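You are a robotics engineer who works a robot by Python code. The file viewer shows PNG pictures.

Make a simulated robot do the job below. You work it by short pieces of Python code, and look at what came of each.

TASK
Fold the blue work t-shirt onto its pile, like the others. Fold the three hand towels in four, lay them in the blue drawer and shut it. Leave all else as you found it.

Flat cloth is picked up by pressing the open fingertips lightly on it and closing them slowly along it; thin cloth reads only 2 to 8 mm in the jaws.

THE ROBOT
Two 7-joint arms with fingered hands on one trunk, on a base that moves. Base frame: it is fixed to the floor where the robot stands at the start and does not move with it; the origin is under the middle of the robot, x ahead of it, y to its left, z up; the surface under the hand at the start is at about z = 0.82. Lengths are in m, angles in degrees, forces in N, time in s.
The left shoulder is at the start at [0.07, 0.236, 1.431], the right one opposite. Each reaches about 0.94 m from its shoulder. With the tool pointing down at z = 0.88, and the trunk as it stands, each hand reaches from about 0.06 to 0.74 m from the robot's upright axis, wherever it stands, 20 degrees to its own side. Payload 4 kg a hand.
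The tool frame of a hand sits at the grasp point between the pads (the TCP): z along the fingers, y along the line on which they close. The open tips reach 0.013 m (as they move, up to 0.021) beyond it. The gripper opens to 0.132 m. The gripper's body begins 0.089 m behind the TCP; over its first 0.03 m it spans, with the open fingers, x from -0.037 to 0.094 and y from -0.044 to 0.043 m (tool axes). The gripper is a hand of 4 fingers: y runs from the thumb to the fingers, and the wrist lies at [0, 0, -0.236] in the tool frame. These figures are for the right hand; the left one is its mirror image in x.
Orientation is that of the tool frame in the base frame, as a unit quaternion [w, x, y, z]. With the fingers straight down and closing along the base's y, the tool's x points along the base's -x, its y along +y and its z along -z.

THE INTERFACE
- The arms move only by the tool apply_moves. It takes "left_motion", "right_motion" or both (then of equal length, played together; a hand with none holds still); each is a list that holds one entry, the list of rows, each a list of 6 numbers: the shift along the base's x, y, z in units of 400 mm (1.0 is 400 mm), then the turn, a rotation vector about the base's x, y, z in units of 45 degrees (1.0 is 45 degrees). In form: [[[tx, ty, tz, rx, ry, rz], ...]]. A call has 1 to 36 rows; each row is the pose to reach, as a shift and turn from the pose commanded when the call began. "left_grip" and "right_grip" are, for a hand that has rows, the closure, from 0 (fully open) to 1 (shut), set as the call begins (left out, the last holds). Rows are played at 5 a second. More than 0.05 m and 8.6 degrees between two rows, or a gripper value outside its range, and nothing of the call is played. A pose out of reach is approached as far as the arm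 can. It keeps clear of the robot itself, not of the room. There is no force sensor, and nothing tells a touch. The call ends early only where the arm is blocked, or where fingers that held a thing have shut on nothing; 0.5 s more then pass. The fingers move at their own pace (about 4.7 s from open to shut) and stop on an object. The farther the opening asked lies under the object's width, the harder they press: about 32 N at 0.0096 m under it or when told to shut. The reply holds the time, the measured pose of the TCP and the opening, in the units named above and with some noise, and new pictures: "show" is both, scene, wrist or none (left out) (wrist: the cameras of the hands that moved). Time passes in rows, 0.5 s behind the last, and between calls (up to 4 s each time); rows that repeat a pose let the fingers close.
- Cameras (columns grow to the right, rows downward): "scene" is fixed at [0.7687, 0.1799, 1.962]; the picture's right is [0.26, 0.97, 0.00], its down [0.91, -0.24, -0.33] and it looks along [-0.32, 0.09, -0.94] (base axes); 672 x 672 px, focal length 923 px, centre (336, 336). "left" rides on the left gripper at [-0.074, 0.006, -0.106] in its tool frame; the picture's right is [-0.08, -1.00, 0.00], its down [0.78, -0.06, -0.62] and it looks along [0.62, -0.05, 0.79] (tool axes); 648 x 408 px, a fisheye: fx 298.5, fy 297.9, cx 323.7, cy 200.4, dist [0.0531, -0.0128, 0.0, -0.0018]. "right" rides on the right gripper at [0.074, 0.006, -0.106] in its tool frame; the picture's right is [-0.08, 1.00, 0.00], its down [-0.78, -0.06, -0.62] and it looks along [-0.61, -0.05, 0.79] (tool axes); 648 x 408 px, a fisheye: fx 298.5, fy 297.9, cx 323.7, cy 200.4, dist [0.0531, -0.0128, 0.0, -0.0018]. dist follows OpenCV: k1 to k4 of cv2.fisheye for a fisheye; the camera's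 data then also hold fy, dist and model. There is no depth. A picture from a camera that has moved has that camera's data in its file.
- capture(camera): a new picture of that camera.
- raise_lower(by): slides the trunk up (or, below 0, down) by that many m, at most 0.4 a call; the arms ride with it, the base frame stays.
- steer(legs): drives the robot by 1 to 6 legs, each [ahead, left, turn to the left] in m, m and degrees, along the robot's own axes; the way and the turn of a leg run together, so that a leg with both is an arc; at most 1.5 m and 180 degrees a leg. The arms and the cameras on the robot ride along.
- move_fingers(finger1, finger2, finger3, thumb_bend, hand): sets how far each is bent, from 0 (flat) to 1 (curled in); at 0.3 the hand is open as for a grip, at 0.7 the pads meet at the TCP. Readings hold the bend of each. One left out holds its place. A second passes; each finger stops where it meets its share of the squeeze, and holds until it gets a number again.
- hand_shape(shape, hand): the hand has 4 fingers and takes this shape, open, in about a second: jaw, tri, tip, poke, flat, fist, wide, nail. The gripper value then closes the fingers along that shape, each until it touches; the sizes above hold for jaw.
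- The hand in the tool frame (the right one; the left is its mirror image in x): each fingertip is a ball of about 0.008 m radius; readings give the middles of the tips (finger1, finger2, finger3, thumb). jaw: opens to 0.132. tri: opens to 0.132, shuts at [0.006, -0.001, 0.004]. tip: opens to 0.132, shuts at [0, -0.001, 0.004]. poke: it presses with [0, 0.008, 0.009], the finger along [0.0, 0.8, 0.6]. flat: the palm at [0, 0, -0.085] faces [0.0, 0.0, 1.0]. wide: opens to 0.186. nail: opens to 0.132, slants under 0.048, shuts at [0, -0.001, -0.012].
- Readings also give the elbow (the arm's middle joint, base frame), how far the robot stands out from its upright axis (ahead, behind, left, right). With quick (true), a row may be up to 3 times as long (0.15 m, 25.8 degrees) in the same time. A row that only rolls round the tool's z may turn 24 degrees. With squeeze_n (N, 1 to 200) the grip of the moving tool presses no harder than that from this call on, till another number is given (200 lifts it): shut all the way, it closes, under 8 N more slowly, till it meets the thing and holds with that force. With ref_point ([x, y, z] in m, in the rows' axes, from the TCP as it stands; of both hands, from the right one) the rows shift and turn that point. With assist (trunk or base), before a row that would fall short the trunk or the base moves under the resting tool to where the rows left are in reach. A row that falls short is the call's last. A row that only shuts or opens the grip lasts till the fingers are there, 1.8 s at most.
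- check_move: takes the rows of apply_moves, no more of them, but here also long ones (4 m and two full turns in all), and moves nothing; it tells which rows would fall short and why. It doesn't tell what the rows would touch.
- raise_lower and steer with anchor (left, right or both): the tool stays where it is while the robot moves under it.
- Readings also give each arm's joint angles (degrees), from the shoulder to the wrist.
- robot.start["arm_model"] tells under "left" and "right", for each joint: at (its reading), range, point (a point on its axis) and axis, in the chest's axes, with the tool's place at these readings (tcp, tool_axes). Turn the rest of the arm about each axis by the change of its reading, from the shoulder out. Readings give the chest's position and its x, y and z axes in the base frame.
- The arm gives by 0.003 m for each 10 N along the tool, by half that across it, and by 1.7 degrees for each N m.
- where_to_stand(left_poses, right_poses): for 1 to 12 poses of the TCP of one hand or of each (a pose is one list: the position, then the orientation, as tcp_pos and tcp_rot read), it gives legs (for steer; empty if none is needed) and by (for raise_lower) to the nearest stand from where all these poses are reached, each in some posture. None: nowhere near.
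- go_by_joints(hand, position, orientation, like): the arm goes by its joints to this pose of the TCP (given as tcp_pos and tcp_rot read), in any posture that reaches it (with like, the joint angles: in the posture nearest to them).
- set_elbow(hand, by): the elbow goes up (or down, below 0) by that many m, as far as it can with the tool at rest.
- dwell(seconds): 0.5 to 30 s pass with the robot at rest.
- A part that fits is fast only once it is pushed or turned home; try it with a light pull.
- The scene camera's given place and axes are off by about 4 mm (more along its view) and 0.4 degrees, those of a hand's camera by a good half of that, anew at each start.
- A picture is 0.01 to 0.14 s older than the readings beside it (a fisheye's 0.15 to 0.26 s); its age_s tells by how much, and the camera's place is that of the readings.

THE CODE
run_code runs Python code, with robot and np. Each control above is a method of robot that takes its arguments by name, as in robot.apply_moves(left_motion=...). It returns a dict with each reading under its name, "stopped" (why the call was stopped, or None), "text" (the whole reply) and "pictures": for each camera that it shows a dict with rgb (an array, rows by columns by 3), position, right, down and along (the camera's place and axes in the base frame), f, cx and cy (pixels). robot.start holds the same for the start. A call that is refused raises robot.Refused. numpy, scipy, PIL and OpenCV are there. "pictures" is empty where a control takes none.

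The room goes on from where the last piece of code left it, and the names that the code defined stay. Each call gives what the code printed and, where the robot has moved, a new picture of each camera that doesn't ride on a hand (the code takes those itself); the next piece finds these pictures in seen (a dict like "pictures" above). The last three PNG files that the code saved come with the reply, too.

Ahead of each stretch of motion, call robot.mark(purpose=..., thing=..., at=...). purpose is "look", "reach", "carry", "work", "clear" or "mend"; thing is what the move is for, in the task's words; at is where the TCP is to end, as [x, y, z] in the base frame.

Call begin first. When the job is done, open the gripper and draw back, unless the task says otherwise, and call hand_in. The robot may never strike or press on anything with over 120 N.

Request:
begin()

```text
The code runs in /workdir/runs/start0.
time_s: 0.0
left_tcp_pos: [0.4417, 0.5361, 0.9864]
left_tcp_rot: [0.0, 0.001, 1.0, -0.002]
left_grip_width: 0.1317
left_shape: jaw
left_bend: [0.3, 0.3, 0.3, 0.3]
left_fingertips: [[-0.0228, 0.0744, 0.0048], [0.0002, 0.0743, 0.0048], [0.0229, 0.0745, 0.005], [0.0002, -0.0763, 0.0039]]
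left_joint angles: [12.3, 13.0, 34.0, 96.1, 9.6, -113.9, 45.2]
left_elbow: [0.166, 0.331, 1.1101]
right_tcp_pos: [0.4852, 0.0007, 0.9804]
right_tcp_rot: [0.001, -0.004, 1.0, -0.001]
right_grip_width: 0.132
right_shape: jaw
right_bend: [0.3, 0.3, 0.3, 0.3]
right_fingertips: [[0.0227, 0.0748, 0.0053], [0.0002, 0.0742, 0.0055], [-0.0225, 0.0739, 0.0052], [-0.0005, -0.0753, 0.0033]]
right_joint angles: [19.6, -2.6, -40.0, 94.8, 26.8, -113.7, -76.3]
right_elbow: [0.209, -0.2001, 1.1131]
trunk travel left (down, up): [-0.911, 0.029]
robot x, y, heading: [0.0032, -0.0023, 0.3]
stands out: [0.54, 0.29, 0.62, 0.3]
chest position: [0.0038, 0.0021, 1.4313]
chest axes: [[1.0, 0.0, -0.0027], [0.0, 1.0, -0.0015], [0.0027, 0.0015, 1.0]]
at 0 s; pictures: scene
```

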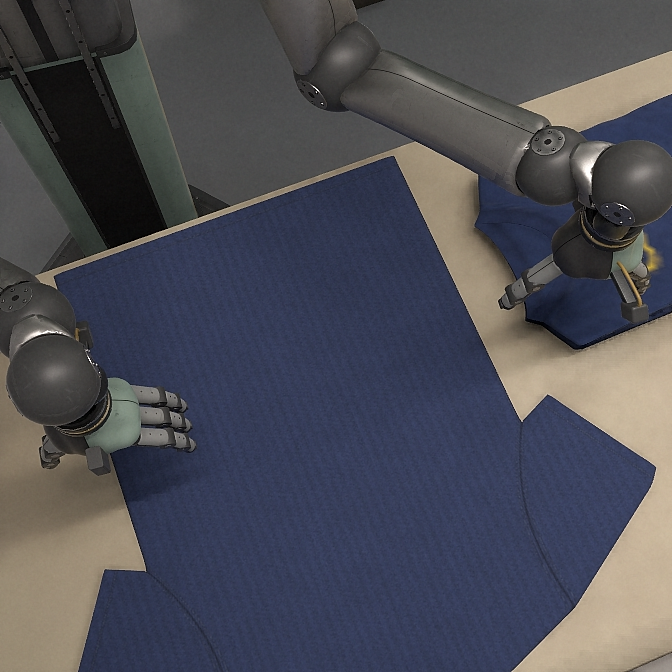

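```python
from PIL import Image
import cv2, json
print(robot.start.keys())
for k,v in robot.start.items():
    if k not in('pictures','text'): print(k, v)
P={}
for c in ['scene','left','right']:
    r=robot.capture(camera=c)
    p=r['pictures'][c]
    P[c]=p
    print(c,{k:v for k,v in p.items() if k!='rgb'})
    Image.fromarray(p['rgb']).resize((p['rgb'].shape[1]*2,p['rgb'].shape[0]*2),Image.LANCZOS).save(f'{c}.png')
```

```text
dict_keys(['stopped', 'text', 'time_s', 'left_tcp_pos', 'left_tcp_rot', 'left_grip_width', 'left_shape', 'left_bend', 'left_fingertips', 'left_joint angles', 'left_elbow', 'right_tcp_pos', 'right_tcp_rot', 'right_grip_width', 'right_shape', 'right_bend', 'right_fingertips', 'right_joint angles', 'right_elbow', 'trunk travel left (down, up)', 'robot x, y, heading', 'stands out', 'chest position', 'chest axes', 'pictures', 'arm_model'])
stopped None
time_s 0.0
left_tcp_pos [0.4417, 0.5361, 0.9864]
left_tcp_rot [0.0, 0.001, 1.0, -0.002]
left_grip_width 0.1317
left_shape jaw
left_bend [0.3, 0.3, 0.3, 0.3]
left_fingertips [[-0.0228, 0.0744, 0.0048], [0.0002, 0.0743, 0.0048], [0.0229, 0.0745, 0.005], [0.0002, -0.0763, 0.0039]]
left_joint angles [12.3, 13.0, 34.0, 96.1, 9.6, -113.9, 45.2]
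left_elbow [0.166, 0.331, 1.1101]
right_tcp_pos [0.4852, 0.0007, 0.9804]
right_tcp_rot [0.001, -0.004, 1.0, -0.001]
right_grip_width 0.132
right_shape jaw
right_bend [0.3, 0.3, 0.3, 0.3]
right_fingertips [[0.0227, 0.0748, 0.0053], [0.0002, 0.0742, 0.0055], [-0.0225, 0.0739, 0.0052], [-0.0005, -0.0753, 0.0033]]
right_joint angles [19.6, -2.6, -40.0, 94.8, 26.8, -113.7, -76.3]
right_elbow [0.209, -0.2001, 1.1131]
trunk travel left (down, up) [-0.911, 0.029]
robot x, y, heading [0.0032, -0.0023, 0.3]
stands out [0.54, 0.29, 0.62, 0.3]
chest position [0.0038, 0.0021, 1.4313]
chest axes [[1.0, 0.0, -0.0027], [0.0, 1.0, -0.0015], [0.0027, 0.0015, 1.0]]
arm_model {'left': {'at': [12.26, 13.05, 33.96, 96.15, 9.57, -113.86, 45.24], 'range': [[-66.0, 170.0], [-23.0, 147.0], [-147.0, 147.0], [2.0, 144.0], [-84.0, 84.0], [-115.0, 115.0], [-172.0, 172.0]], 'point': [[0.0661, 0.1601, 0.0007], [0.0661, 0.2334, 0.0008], [0.0879, 0.257, -0.0983], [0.1634, 0.3293, -0.3201], [0.3844, 0.4829, -0.236], [0.4352, 0.5334, -0.204], [0.4355, 0.5334, -0.259]], 'axis': [[0.0, -1.0, -0.0015], [0.9766, -0.0003, 0.215], [-0.2094, -0.2271, 0.9511], [0.5858, -0.8079, -0.064], [-0.2921, -0.2841, 0.9132], [0.7034, -0.7108, 0.0038], [-0.005, 0.0005, 1.0]], 'slides': [False, False, False, False, False, False, False], 'tcp': [0.4364, 0.5333, -0.4404], 'tool_axes': [[-1.0, 0.0011, -0.005], [0.0011, 1.0, -0.0005], [0.005, -0.0005, -1.0]]}, 'right': {'at': [19.61, -2.57, -40.02, 94.82, 26.76, -113.7, -76.35], 'range': [[-66.0, 170.0], [-23.0, 147.0], [-147.0, 147.0], [2.0, 144.0], [-84.0, 84.0], [-115.0, 115.0], [-172.0, 172.0]], 'point': [[0.0661, -0.1644, 0.0002], [0.0661, -0.2376, 0.0001], [0.1013, -0.2328, -0.0979], [0.2057, -0.2014, -0.3174], [0.4087, -0.0201, -0.2438], [0.4782, -0.0026, -0.2118], [0.4785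, -0.0025, -0.2668]], 'axis': [[0.0, -1.0, -0.0015], [-0.9411, 0.0005, -0.3381], [0.3378, 0.0462, -0.9401], [0.6168, -0.7653, 0.184], [0.3963, 0.1, -0.9127], [0.2446, -0.9696, 0.0], [0.0071, 0.0018, -1.0]], 'slides': [False, False, False, False, False, False, False], 'tcp': [0.4798, -0.0022, -0.4481], 'tool_axes': [[-0.9999, -0.0088, -0.0072], [-0.0088, 1.0, 0.0018], [0.0071, 0.0018, -1.0]]}}
scene {'position': array([0.7687, 0.1799, 1.962 ]), 'right': array([0.2591, 0.9658, 0.    ]), 'down': array([ 0.9119, -0.2447, -0.3295]), 'along': array([-0.3183,  0.0854, -0.9441]), 'f': 923.2, 'cx': 336.0, 'cy': 336.0, 'age_s': 0.023}
left {'position': array([0.5164, 0.5424, 1.0918]), 'right': array([ 0.0762, -0.9971,  0.0046]), 'down': array([-0.7845, -0.0571,  0.6175]), 'along': array([-0.6154, -0.0507, -0.7866]), 'f': 298.5, 'cx': 323.7, 'cy': 200.4, 'fy': 297.9, 'dist': array([ 0.0531, -0.0128,  0.    , -0.0018]), 'model': 'fisheye', 'age_s': 0.202}
right {'position': array([0.4118, 0.0056, 1.0858]), 'right': array([ 0.069 ,  0.9976, -0.0025]), 'down': array([ 0.7845, -0.0528,  0.6178]), 'along': array([ 0.6162, -0.0446, -0.7863]), 'f': 298.5, 'cx': 323.7, 'cy': 200.4, 'fy': 297.9, 'dist': array([ 0.0531, -0.0128,  0.    , -0.0018]), 'model': 'fisheye', 'age_s': 0.188}
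at 0 s; pictures: scene.png, left.png, right.png
```

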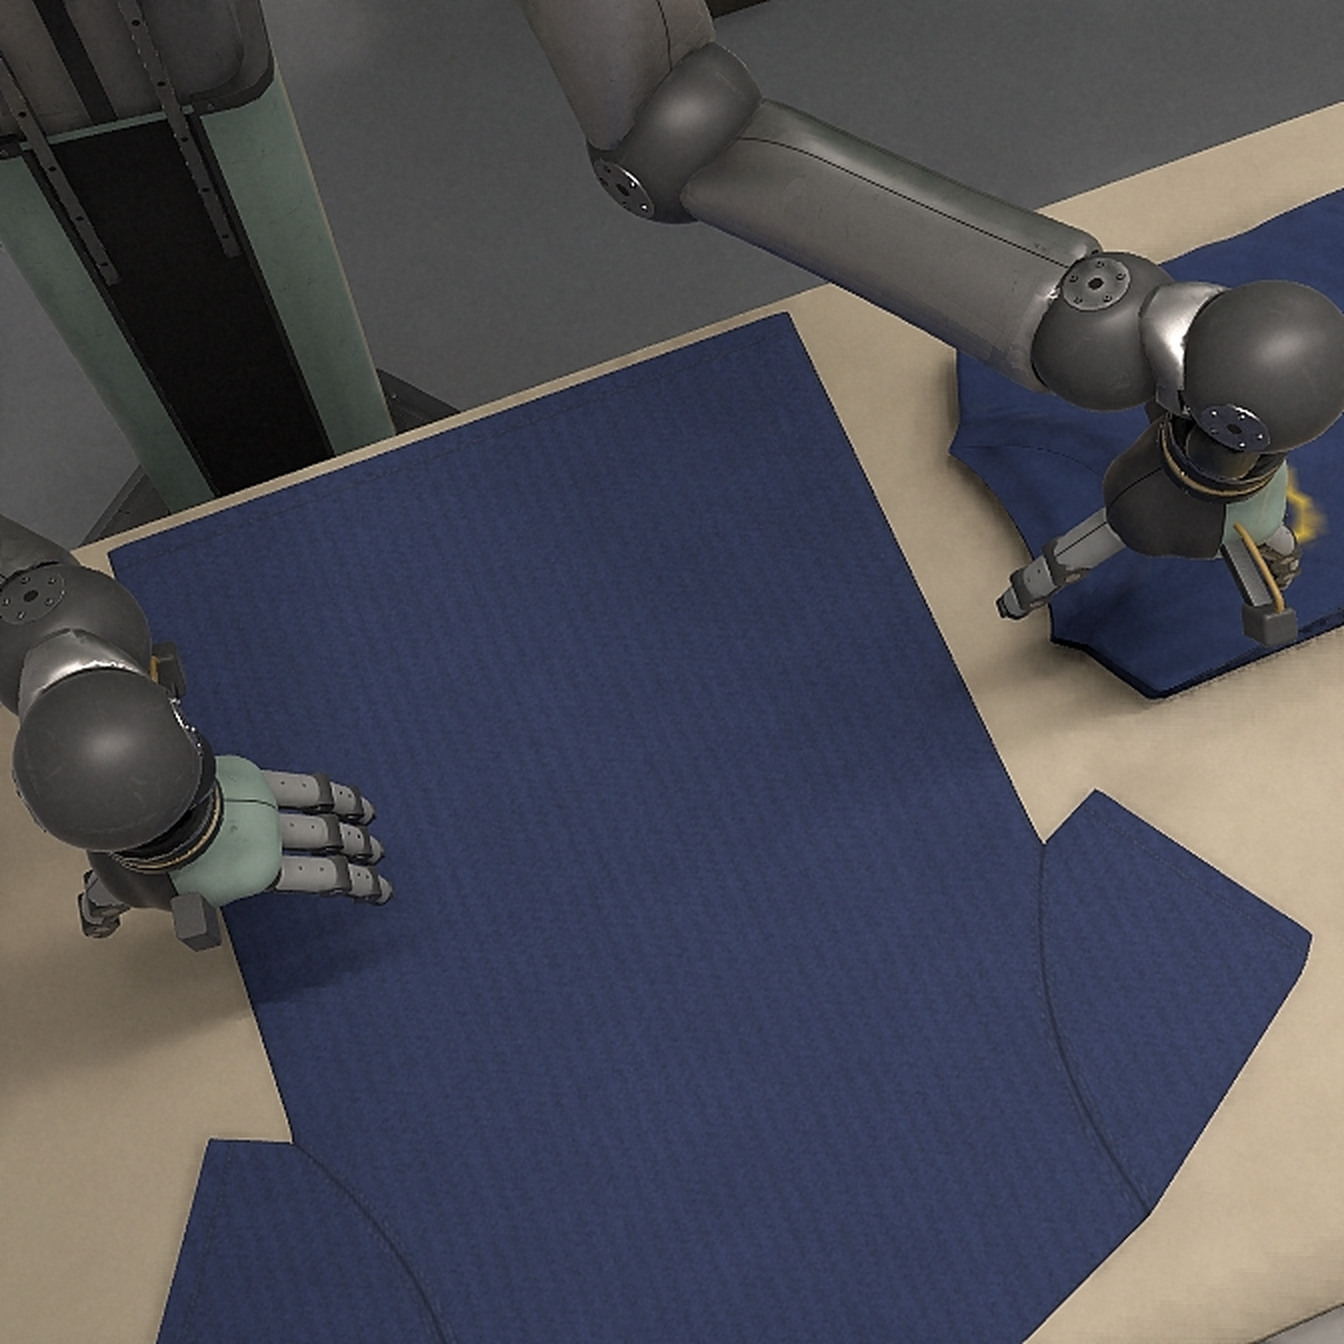

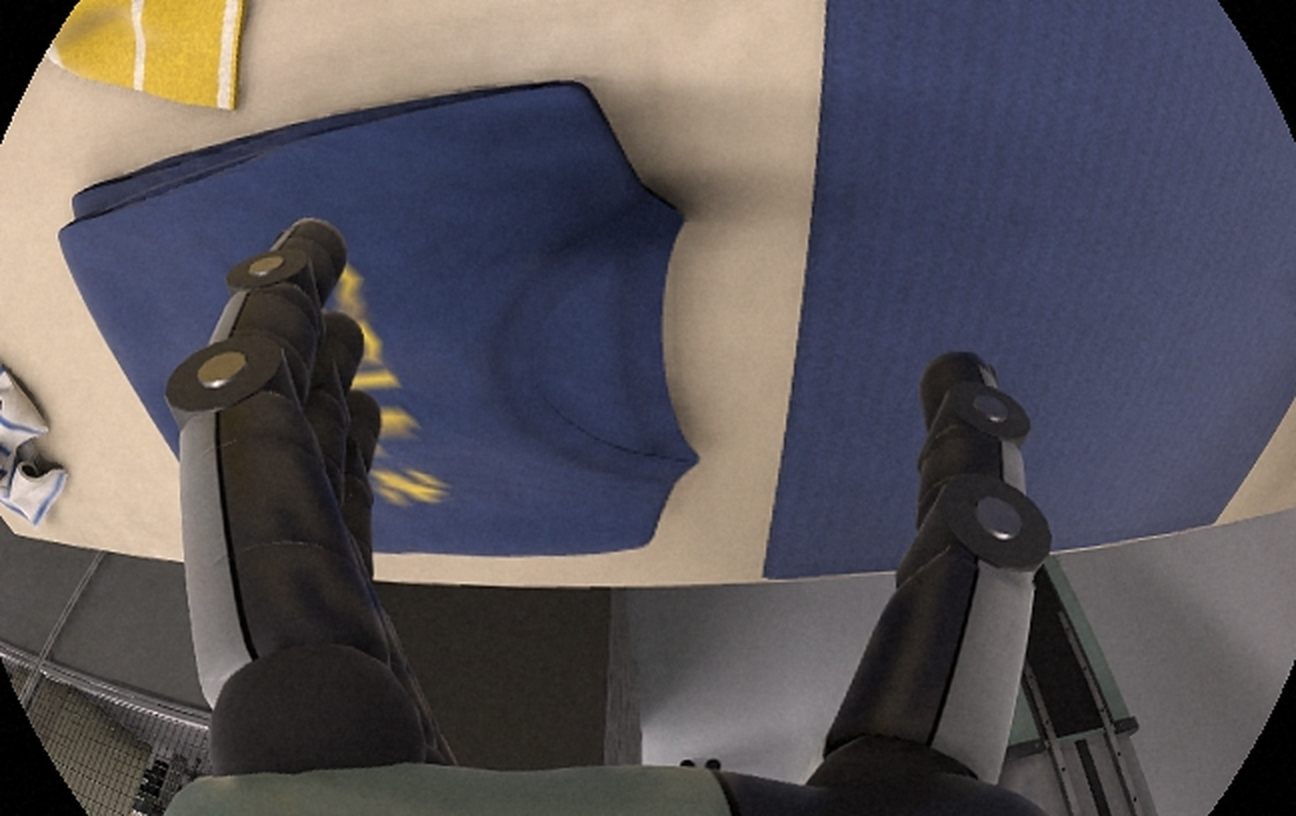

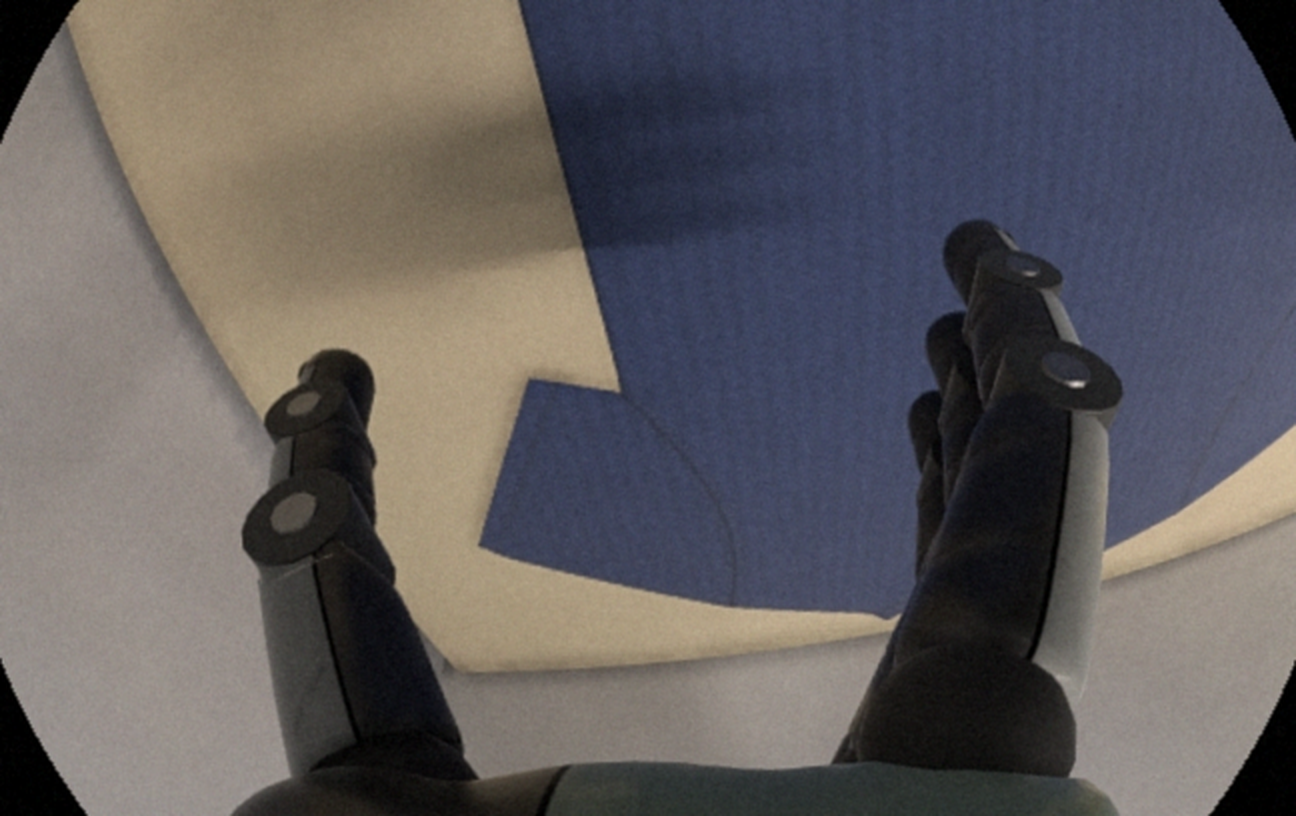

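```python
from PIL import ImageDraw
from scipy.spatial.transform import Rotation as Rot
def proj(p,X):
    X=np.asarray(X,float); d=X-p['position']
    x=d@p['right']; y=d@p['down']; z=d@p['along']
    if p.get('model')=='fisheye':
        r=np.hypot(x,y)+1e-12; th=np.arctan2(r,z); k=p['dist']
        td=th*(1+k[0]*th**2+k[1]*th**4+k[2]*th**6+k[3]*th**8)
        u=p['f']*td*x/r+p['cx']; v=p['fy']*td*y/r+p['cy']
        bad=th>1.35
    else:
        u=p['f']*x/z+p['cx']; v=p['f']*y/z+p['cy']; bad=z<=0
    u=np.where(bad,-1e4,u); v=np.where(bad,-1e4,v)
    return np.stack([u,v],-1)
def ray(p,u,v):
    if p.get('model')=='fisheye':
        a=(u-p['cx'])/p['f']; b=(v-p['cy'])/p['fy']; td=np.hypot(a,b)+1e-12; th=td; k=p['dist']
        for _ in range(30): th=td/(1+k[0]*th**2+k[1]*th**4+k[2]*th**6+k[3]*th**8)
        d=np.sin(th)*(a/td*p['right']+b/td*p['down'])+np.cos(th)*p['along']
    else:
        d=(u-p['cx'])/p['f']*p['right']+(v-p['cy'])/p['f']*p['down']+p['along']
    return d/np.linalg.norm(d)
def hit(p,u,v,z=0.82):
    d=ray(p,u,v); return p['position']+d*(z-p['position'][2])/d[2]
def tri(obs):
    A=np.zeros((3,3));b=np.zeros(3)
    for p,u,v in obs:
        d=ray(p,u,v);M=np.eye(3)-np.outer(d,d);A+=M;b+=M@p['position']
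    X=np.linalg.solve(A,b)
    return X,[np.round(proj(p,X)-[u,v],1) for p,u,v in obs]
def ortho(p,x0,x1,y0,y1,z=0.82,s=1000,name=None,grid=0.1,gain=1.0):
    # picture up = +x, picture left = +y
    H=int((x1-x0)*s);W=int((y1-y0)*s)
    xs=x1-(np.arange(H)+.5)/s; ys=y1-(np.arange(W)+.5)/s
    X=np.stack([np.repeat(xs[:,None],W,1),np.repeat(ys[None],H,0),np.full((H,W),z)],-1)
    uv=proj(p,X).astype(np.float32)
    im=cv2.remap(p['rgb'],uv[...,0],uv[...,1],cv2.INTER_CUBIC)
    if gain!=1: im=(255*(im/255.)**(1/gain)).astype(np.uint8)
    I=Image.fromarray(im)
    if grid:
        D=ImageDraw.Draw(I,'RGBA')
        for x in np.arange(np.ceil(x0/grid)*grid,x1,grid):
            r=(x1-x)*s; D.line([(0,r),(W,r)],fill=(255,255,255,70)); D.text((2,r+1),f'x{x:.2f}',fill=(255,80,80,255))
        for y in np.arange(np.ceil(y0/grid)*grid,y1,grid):
            c=(y1-y)*s; D.line([(c,0),(c,H)],fill=(255,255,255,70)); D.text((c+2,2),f'y{y:.2f}',fill=(255,80,80,255))
    if name: I.save(name)
    return I
ortho(P['scene'],0.0,1.1,-0.4,0.9,name='a.png',gain=1.3)
ortho(P['left'],0.0,1.0,-0.2,1.5,s=800,name='b.png',gain=1.3)
ortho(P['right'],0.2,1.2,-0.5,0.8,name='c.png',gain=1.3)
```

```text
at 0 s; pictures: a.png, b.png, c.png
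```

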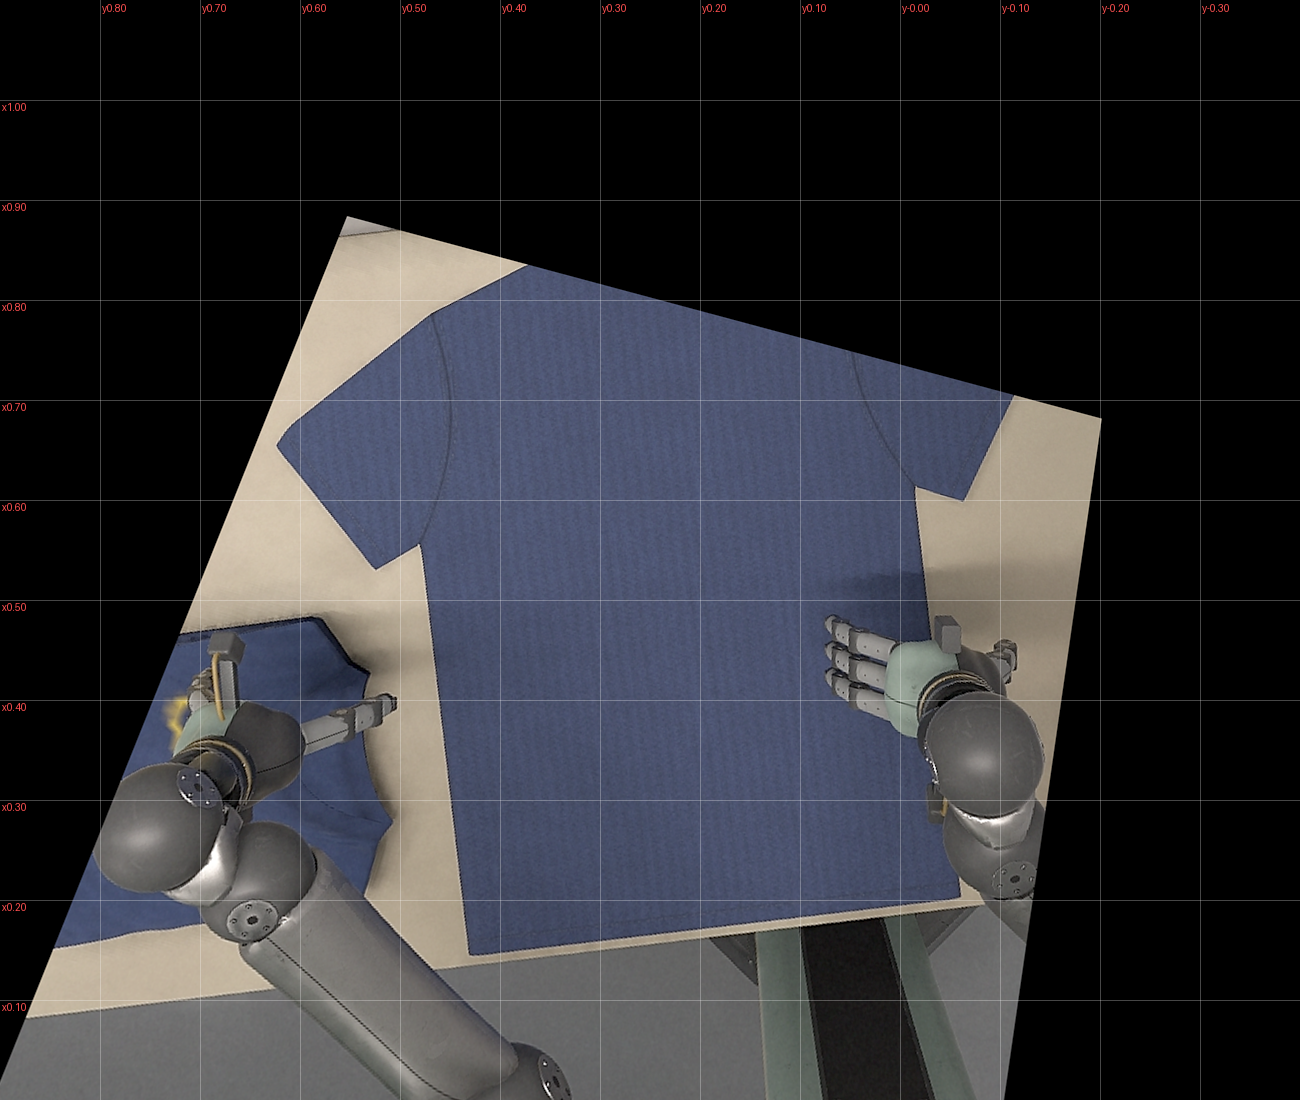

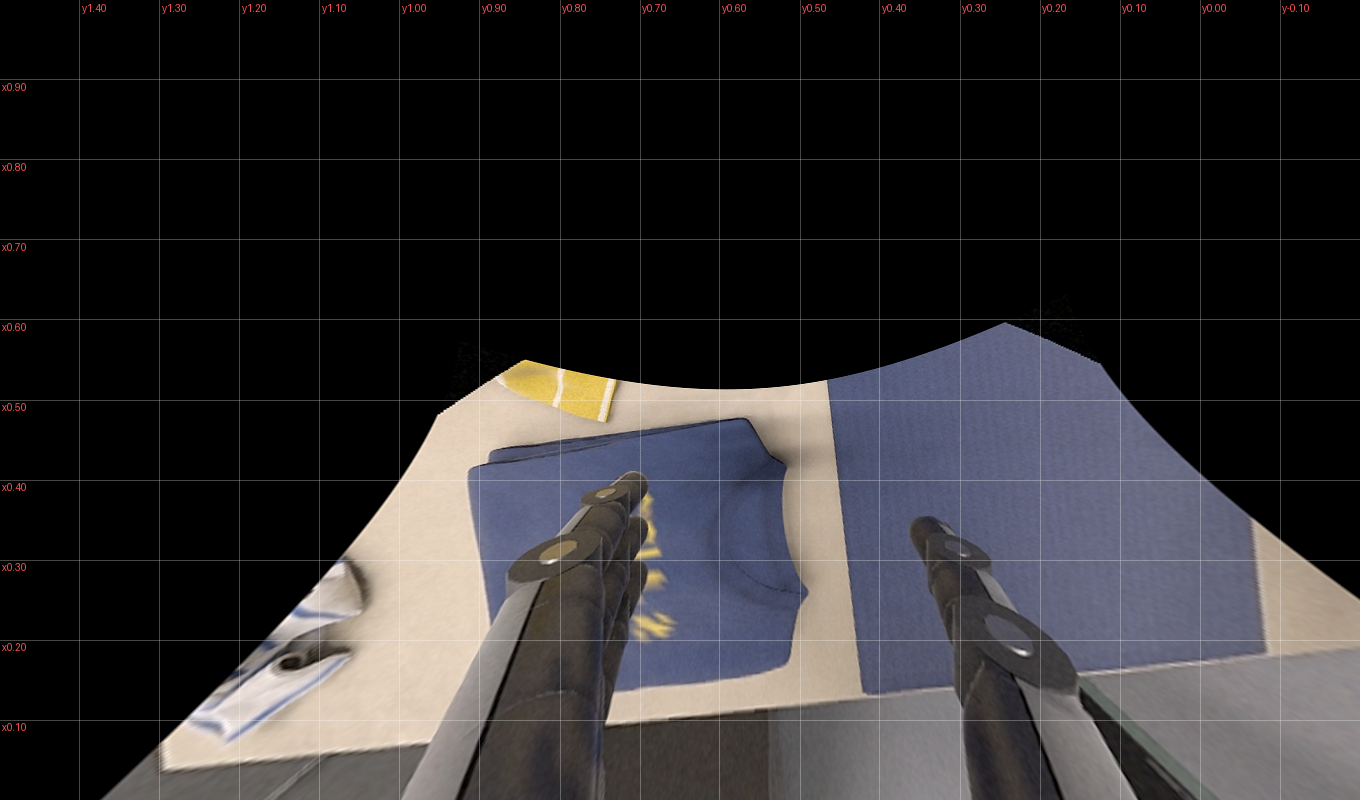

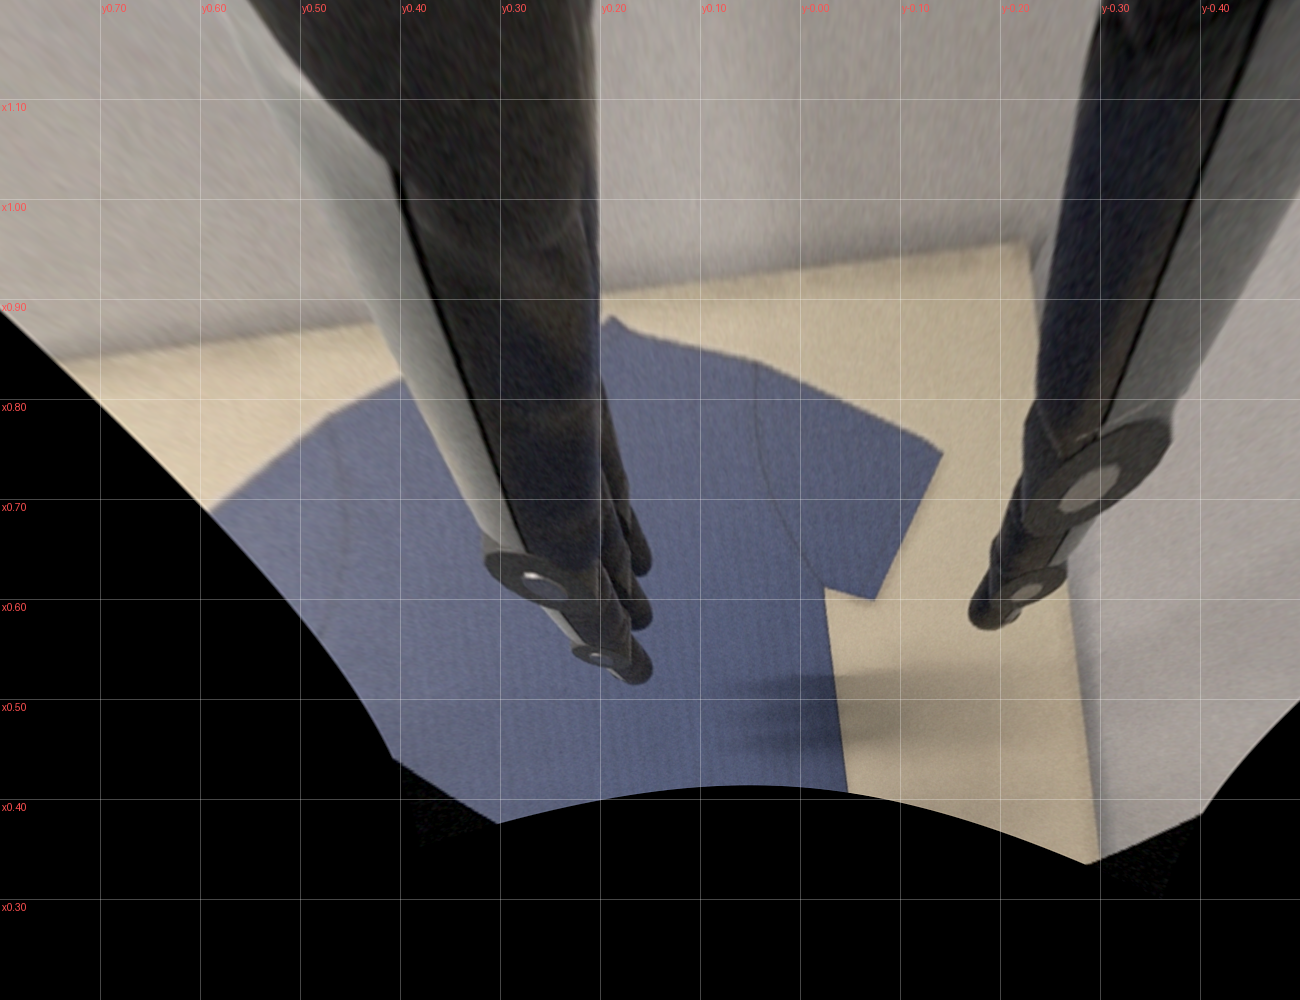

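```python
def crop(p,u0,v0,u1,v1,k=4,name=None,gain=1.0,step=20):
    im=p['rgb'][v0:v1,u0:u1]
    if gain!=1: im=(255*(im/255.)**(1/gain)).astype(np.uint8)
    I=Image.fromarray(im).resize(((u1-u0)*k,(v1-v0)*k),Image.BICUBIC)
    D=ImageDraw.Draw(I,'RGBA')
    if step:
        for u in range(-(-u0//step)*step,u1,step):
            D.line([((u-u0+.5)*k,0),((u-u0+.5)*k,8)],fill=(255,0,0,255)); D.text(((u-u0+.5)*k+2,8),str(u),fill=(255,60,60,255))
        for v in range(-(-v0//step)*step,v1,step):
            D.line([(0,(v-v0+.5)*k),(8,(v-v0+.5)*k)],fill=(255,0,0,255)); D.text((10,(v-v0+.5)*k-4),str(v),fill=(255,60,60,255))
    if name: I.save(name)
    return I
crop(P['scene'],440,60,672,400,4,'a.png',1.6)
crop(P['left'],0,0,400,300,3,'b.png',1.6)
crop(P['left'],0,250,648,408,2,'c.png',1.8)
S,L,R=P['scene'],P['left'],P['right']
print('hemL',tri([(S,394.5,156),(L,381.5,288.5)]))
print('hemR',tri([(S,54,275),(L,608,262)]))
print('armpitR',tri([(S,146.5,571),(R,310,196)]))
print('sleeveR',tri([(S,105,569.5),(R,264,189.5)]))
print('collar near',tri([(S,474.5,226),(L,349,230)]))
print('collar far',tri([(S,526,320),(L,342.5,109)]))
print('sh far',tri([(S,579,346),(L,290,41)]))
```

```text
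hemL (array([0.15567456, 0.42787696, 0.83649793]), [array([-0.3,  0.4]), array([-0.3,  0.3])])
hemR (array([ 0.20493771, -0.05552976,  0.83494095]), [array([ 0.2, -3.2]), array([ 1. , -1.9])])
armpitR (array([ 0.61375424, -0.01987077,  0.81758897]), [array([-3.9,  1.2]), array([ 4.1, -0.8])])
sleeveR (array([ 0.59867176, -0.06817345,  0.82170777]), [array([-5. ,  0.6]), array([ 5.3, -0.6])])
collar near (array([0.29500321, 0.49665324, 0.85807244]), [array([ 0.1, -0.3]), array([ 0.2, -0.2])])
collar far (array([0.43544687, 0.51908579, 0.86175522]), [array([-0.3, -3.2]), array([ 1.2, -4.7])])
sh far (array([0.48974575, 0.56375419, 0.87811124]), [array([-2.3, -2.9]), array([-2.2, -6. ])])
at 0 s; pictures: a.png, b.png, c.png
```

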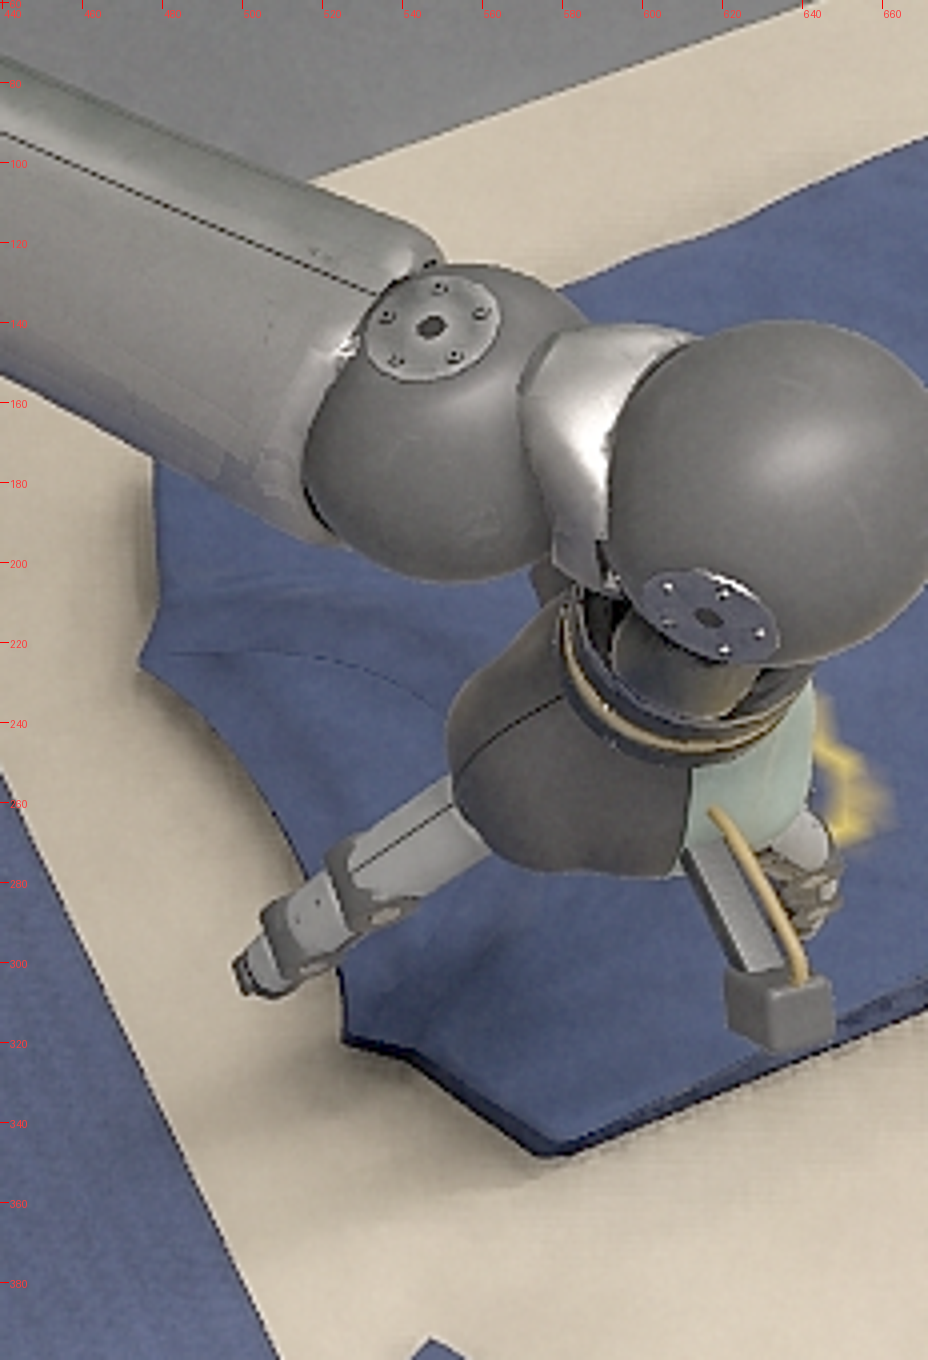

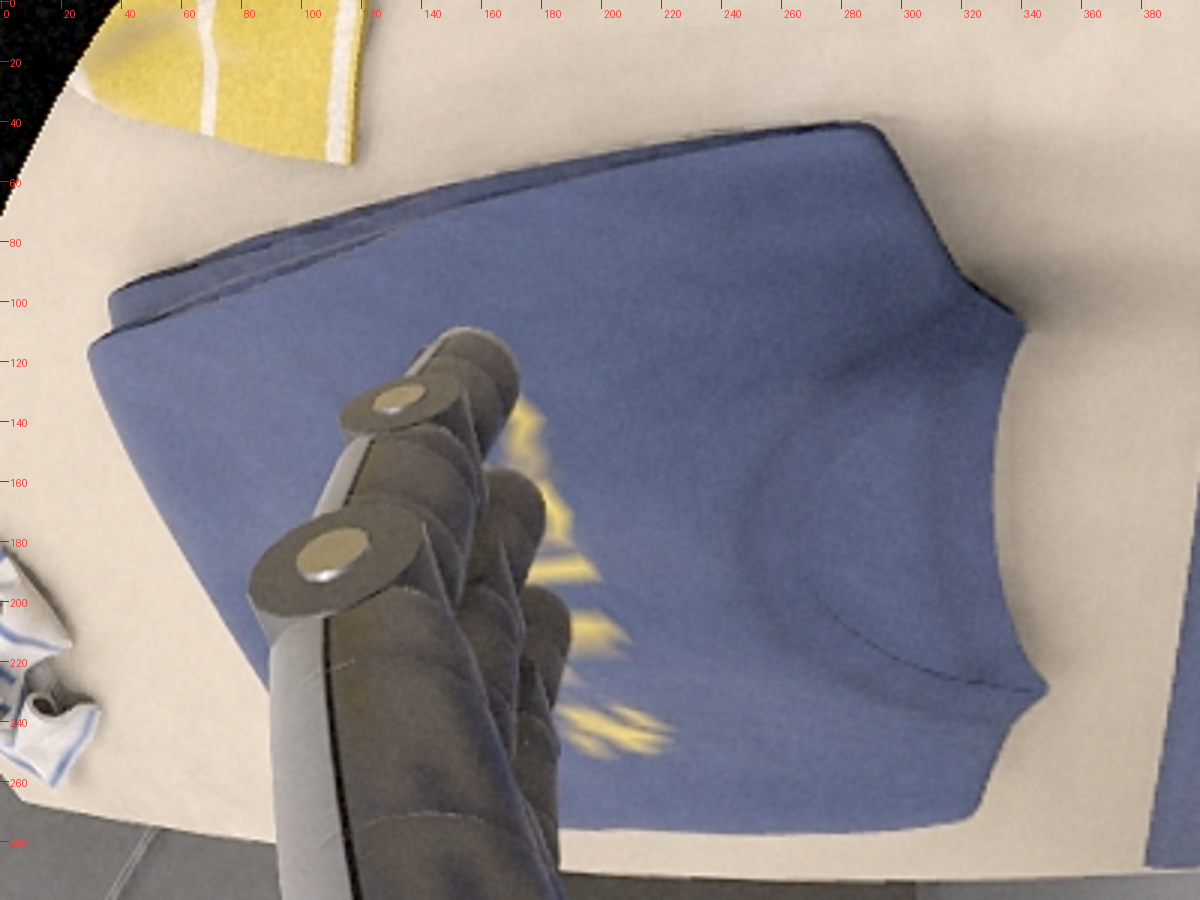

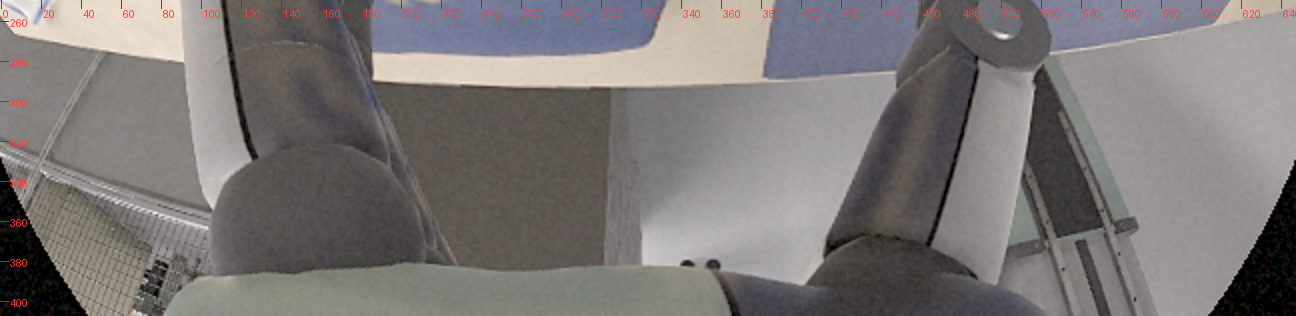

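```python
from scipy.optimize import least_squares
from scipy.spatial.transform import Slerp
AM=robot.start['arm_model']
def q2R(q): return Rot.from_quat([q[1],q[2],q[3],q[0]])
def R2q(R):
    q=R.as_quat(); return [float(q[3]),float(q[0]),float(q[1]),float(q[2])]
def fk_chest(h,q):
    m=AM[h]; Rm=np.eye(3); t=np.zeros(3); pts=[]
    for i in range(7):
        a=np.array(m['axis'][i]); a=a/np.linalg.norm(a); p=np.array(m['point'][i])
        pts.append(Rm@p+t)
        Ri=Rot.from_rotvec(a*np.radians(q[i]-m['at'][i])).as_matrix()
        t=t+Rm@(p-Ri@p); Rm=Rm@Ri
    return Rm@np.array(m['tcp'])+t, Rm@np.array(m['tool_axes']).T, np.array(pts)
def fk(h,q,stand):
    # stand = x,y,heading,chest z
    Rz=Rot.from_euler('z',stand[2],degrees=True).as_matrix(); o=np.array([stand[0],stand[1],stand[3]])
    p,Rm,pts=fk_chest(h,q); return Rz@p+o,Rz@Rm,pts@Rz.T+o
def ik(h,pos,R,stand,q0=None,w=0.0005,tries=1):
    m=AM[h]; lo=np.array(m['range'])[:,0]+2; hi=np.array(m['range'])[:,1]-2
    q0=np.clip(np.array(m['at'] if q0 is None else q0,float),lo+.1,hi-.1)
    best=None
    for k in range(tries):
        qs=q0 if k==0 else np.clip(q0+np.random.randn(7)*50,lo+.1,hi-.1)
        def f(q):
            p,Rm,_=fk(h,q,stand)
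            return np.r_[p-pos,0.3*(Rot.from_matrix(Rm)*R.inv()).as_rotvec(),w*np.radians(q-q0)]
        s=least_squares(f,qs,bounds=(lo,hi),x_scale=50,max_nfev=60)
        e=np.linalg.norm(s.fun[:6])
        if best is None or e<best[1]-1e-4: best=(s.x,e)
        if best[1]<1e-3: break
    return best
ST=dict(robot.start)
def stand_now(): 
    return [ST['chest position'][0],ST['chest position'][1],ST['robot x, y, heading'][2],ST['chest position'][2]]
for h in ['left','right']:
    p,Rm,pts=fk(h,ST[h+'_joint angles'],stand_now()); print(h,p.round(4),pts.round(3))
    print(np.linalg.norm(pts[3]-pts[1]),np.linalg.norm(pts[5]-pts[3]))
    for el in [2,10,20,30]:
        q=list(AM[h]['at']); q[3]=el; _,_,pts=fk_chest(h,q); print(el,np.linalg.norm(pts[5]-pts[1]))
# table frame
TH=np.radians(6.8); U=np.array([np.cos(TH),np.sin(TH),0]); V=np.array([-np.sin(TH),np.cos(TH),0]); Z=np.array([0,0,1.])
O=np.array([0.173,0.181,0])
def W(u,v,z): return O+u*U+v*V+z*Z
def T(X): X=np.asarray(X)-O; return np.stack([X@U,X@V,X@Z],-1)
def orthoT(p,u0,u1,v0,v1,z=0.82,s=1000,name=None,grid=0.1,gain=1.3,marks=()):
    H=int((u1-u0)*s);Wd=int((v1-v0)*s)
    us=u1-(np.arange(H)+.5)/s; vs=v1-(np.arange(Wd)+.5)/s
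    X=O+us[:,None,None]*U+vs[None,:,None]*V+z*Z
    uv=proj(p,X).astype(np.float32)
    im=cv2.remap(p['rgb'],uv[...,0],uv[...,1],cv2.INTER_CUBIC)
    if gain!=1: im=(255*(im/255.)**(1/gain)).astype(np.uint8)
    I=Image.fromarray(im); D=ImageDraw.Draw(I,'RGBA')
    if grid:
        for x in np.arange(np.ceil(u0/grid-1e-9)*grid,u1,grid):
            r=(u1-x)*s; D.line([(0,r),(Wd,r)],fill=(255,255,255,60)); D.text((2,r+1),f'u{x:.2f}',fill=(255,60,60,255))
        for y in np.arange(np.ceil(v0/grid-1e-9)*grid,v1,grid):
            c=(v1-y)*s; D.line([(c,0),(c,H)],fill=(255,255,255,60)); D.text((c+2,2),f'v{y:.2f}',fill=(255,60,60,255))
    for m in marks:
        r=(u1-m[0])*s;c=(v1-m[1])*s; D.ellipse([c-4,r-4,c+4,r+4],outline=(0,255,0,255))
    if name: I.save(name)
    return I
orthoT(S,-0.1,0.8,-0.5,0.7,name='a.png')
orthoT(L,-0.1,0.5,0.0,1.2,z=0.85,name='b.png')
orthoT(R,0.1,0.8,-0.6,0.5,name='c.png')
```

```text
left [0.4374 0.5372 0.9906] [[0.069 0.163 1.432]
 [0.069 0.236 1.432]
 [0.09  0.259 1.333]
 [0.166 0.332 1.111]
 [0.386 0.487 1.195]
 [0.436 0.538 1.227]
 [0.437 0.538 1.172]]
0.348770566782659 0.3591760216674431
2 0.706038348047308
10 0.7078323511472346
20 0.7052286459881489
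30 0.6972607054959988
right [0.4835 0.0026 0.9831] [[ 0.071 -0.162  1.432]
 [ 0.071 -0.235  1.431]
 [ 0.106 -0.23   1.333]
 [ 0.21  -0.198  1.114]
 [ 0.413 -0.016  1.187]
 [ 0.482  0.002  1.219]
 [ 0.482  0.002  1.164]]
0.34871886969907084 0.3534334532691862
2 0.6994556809961961
10 0.7012870632875987
20 0.6987845444618648
30 0.6909776829648642
at 0 s; pictures: a.png, b.png, c.png
```

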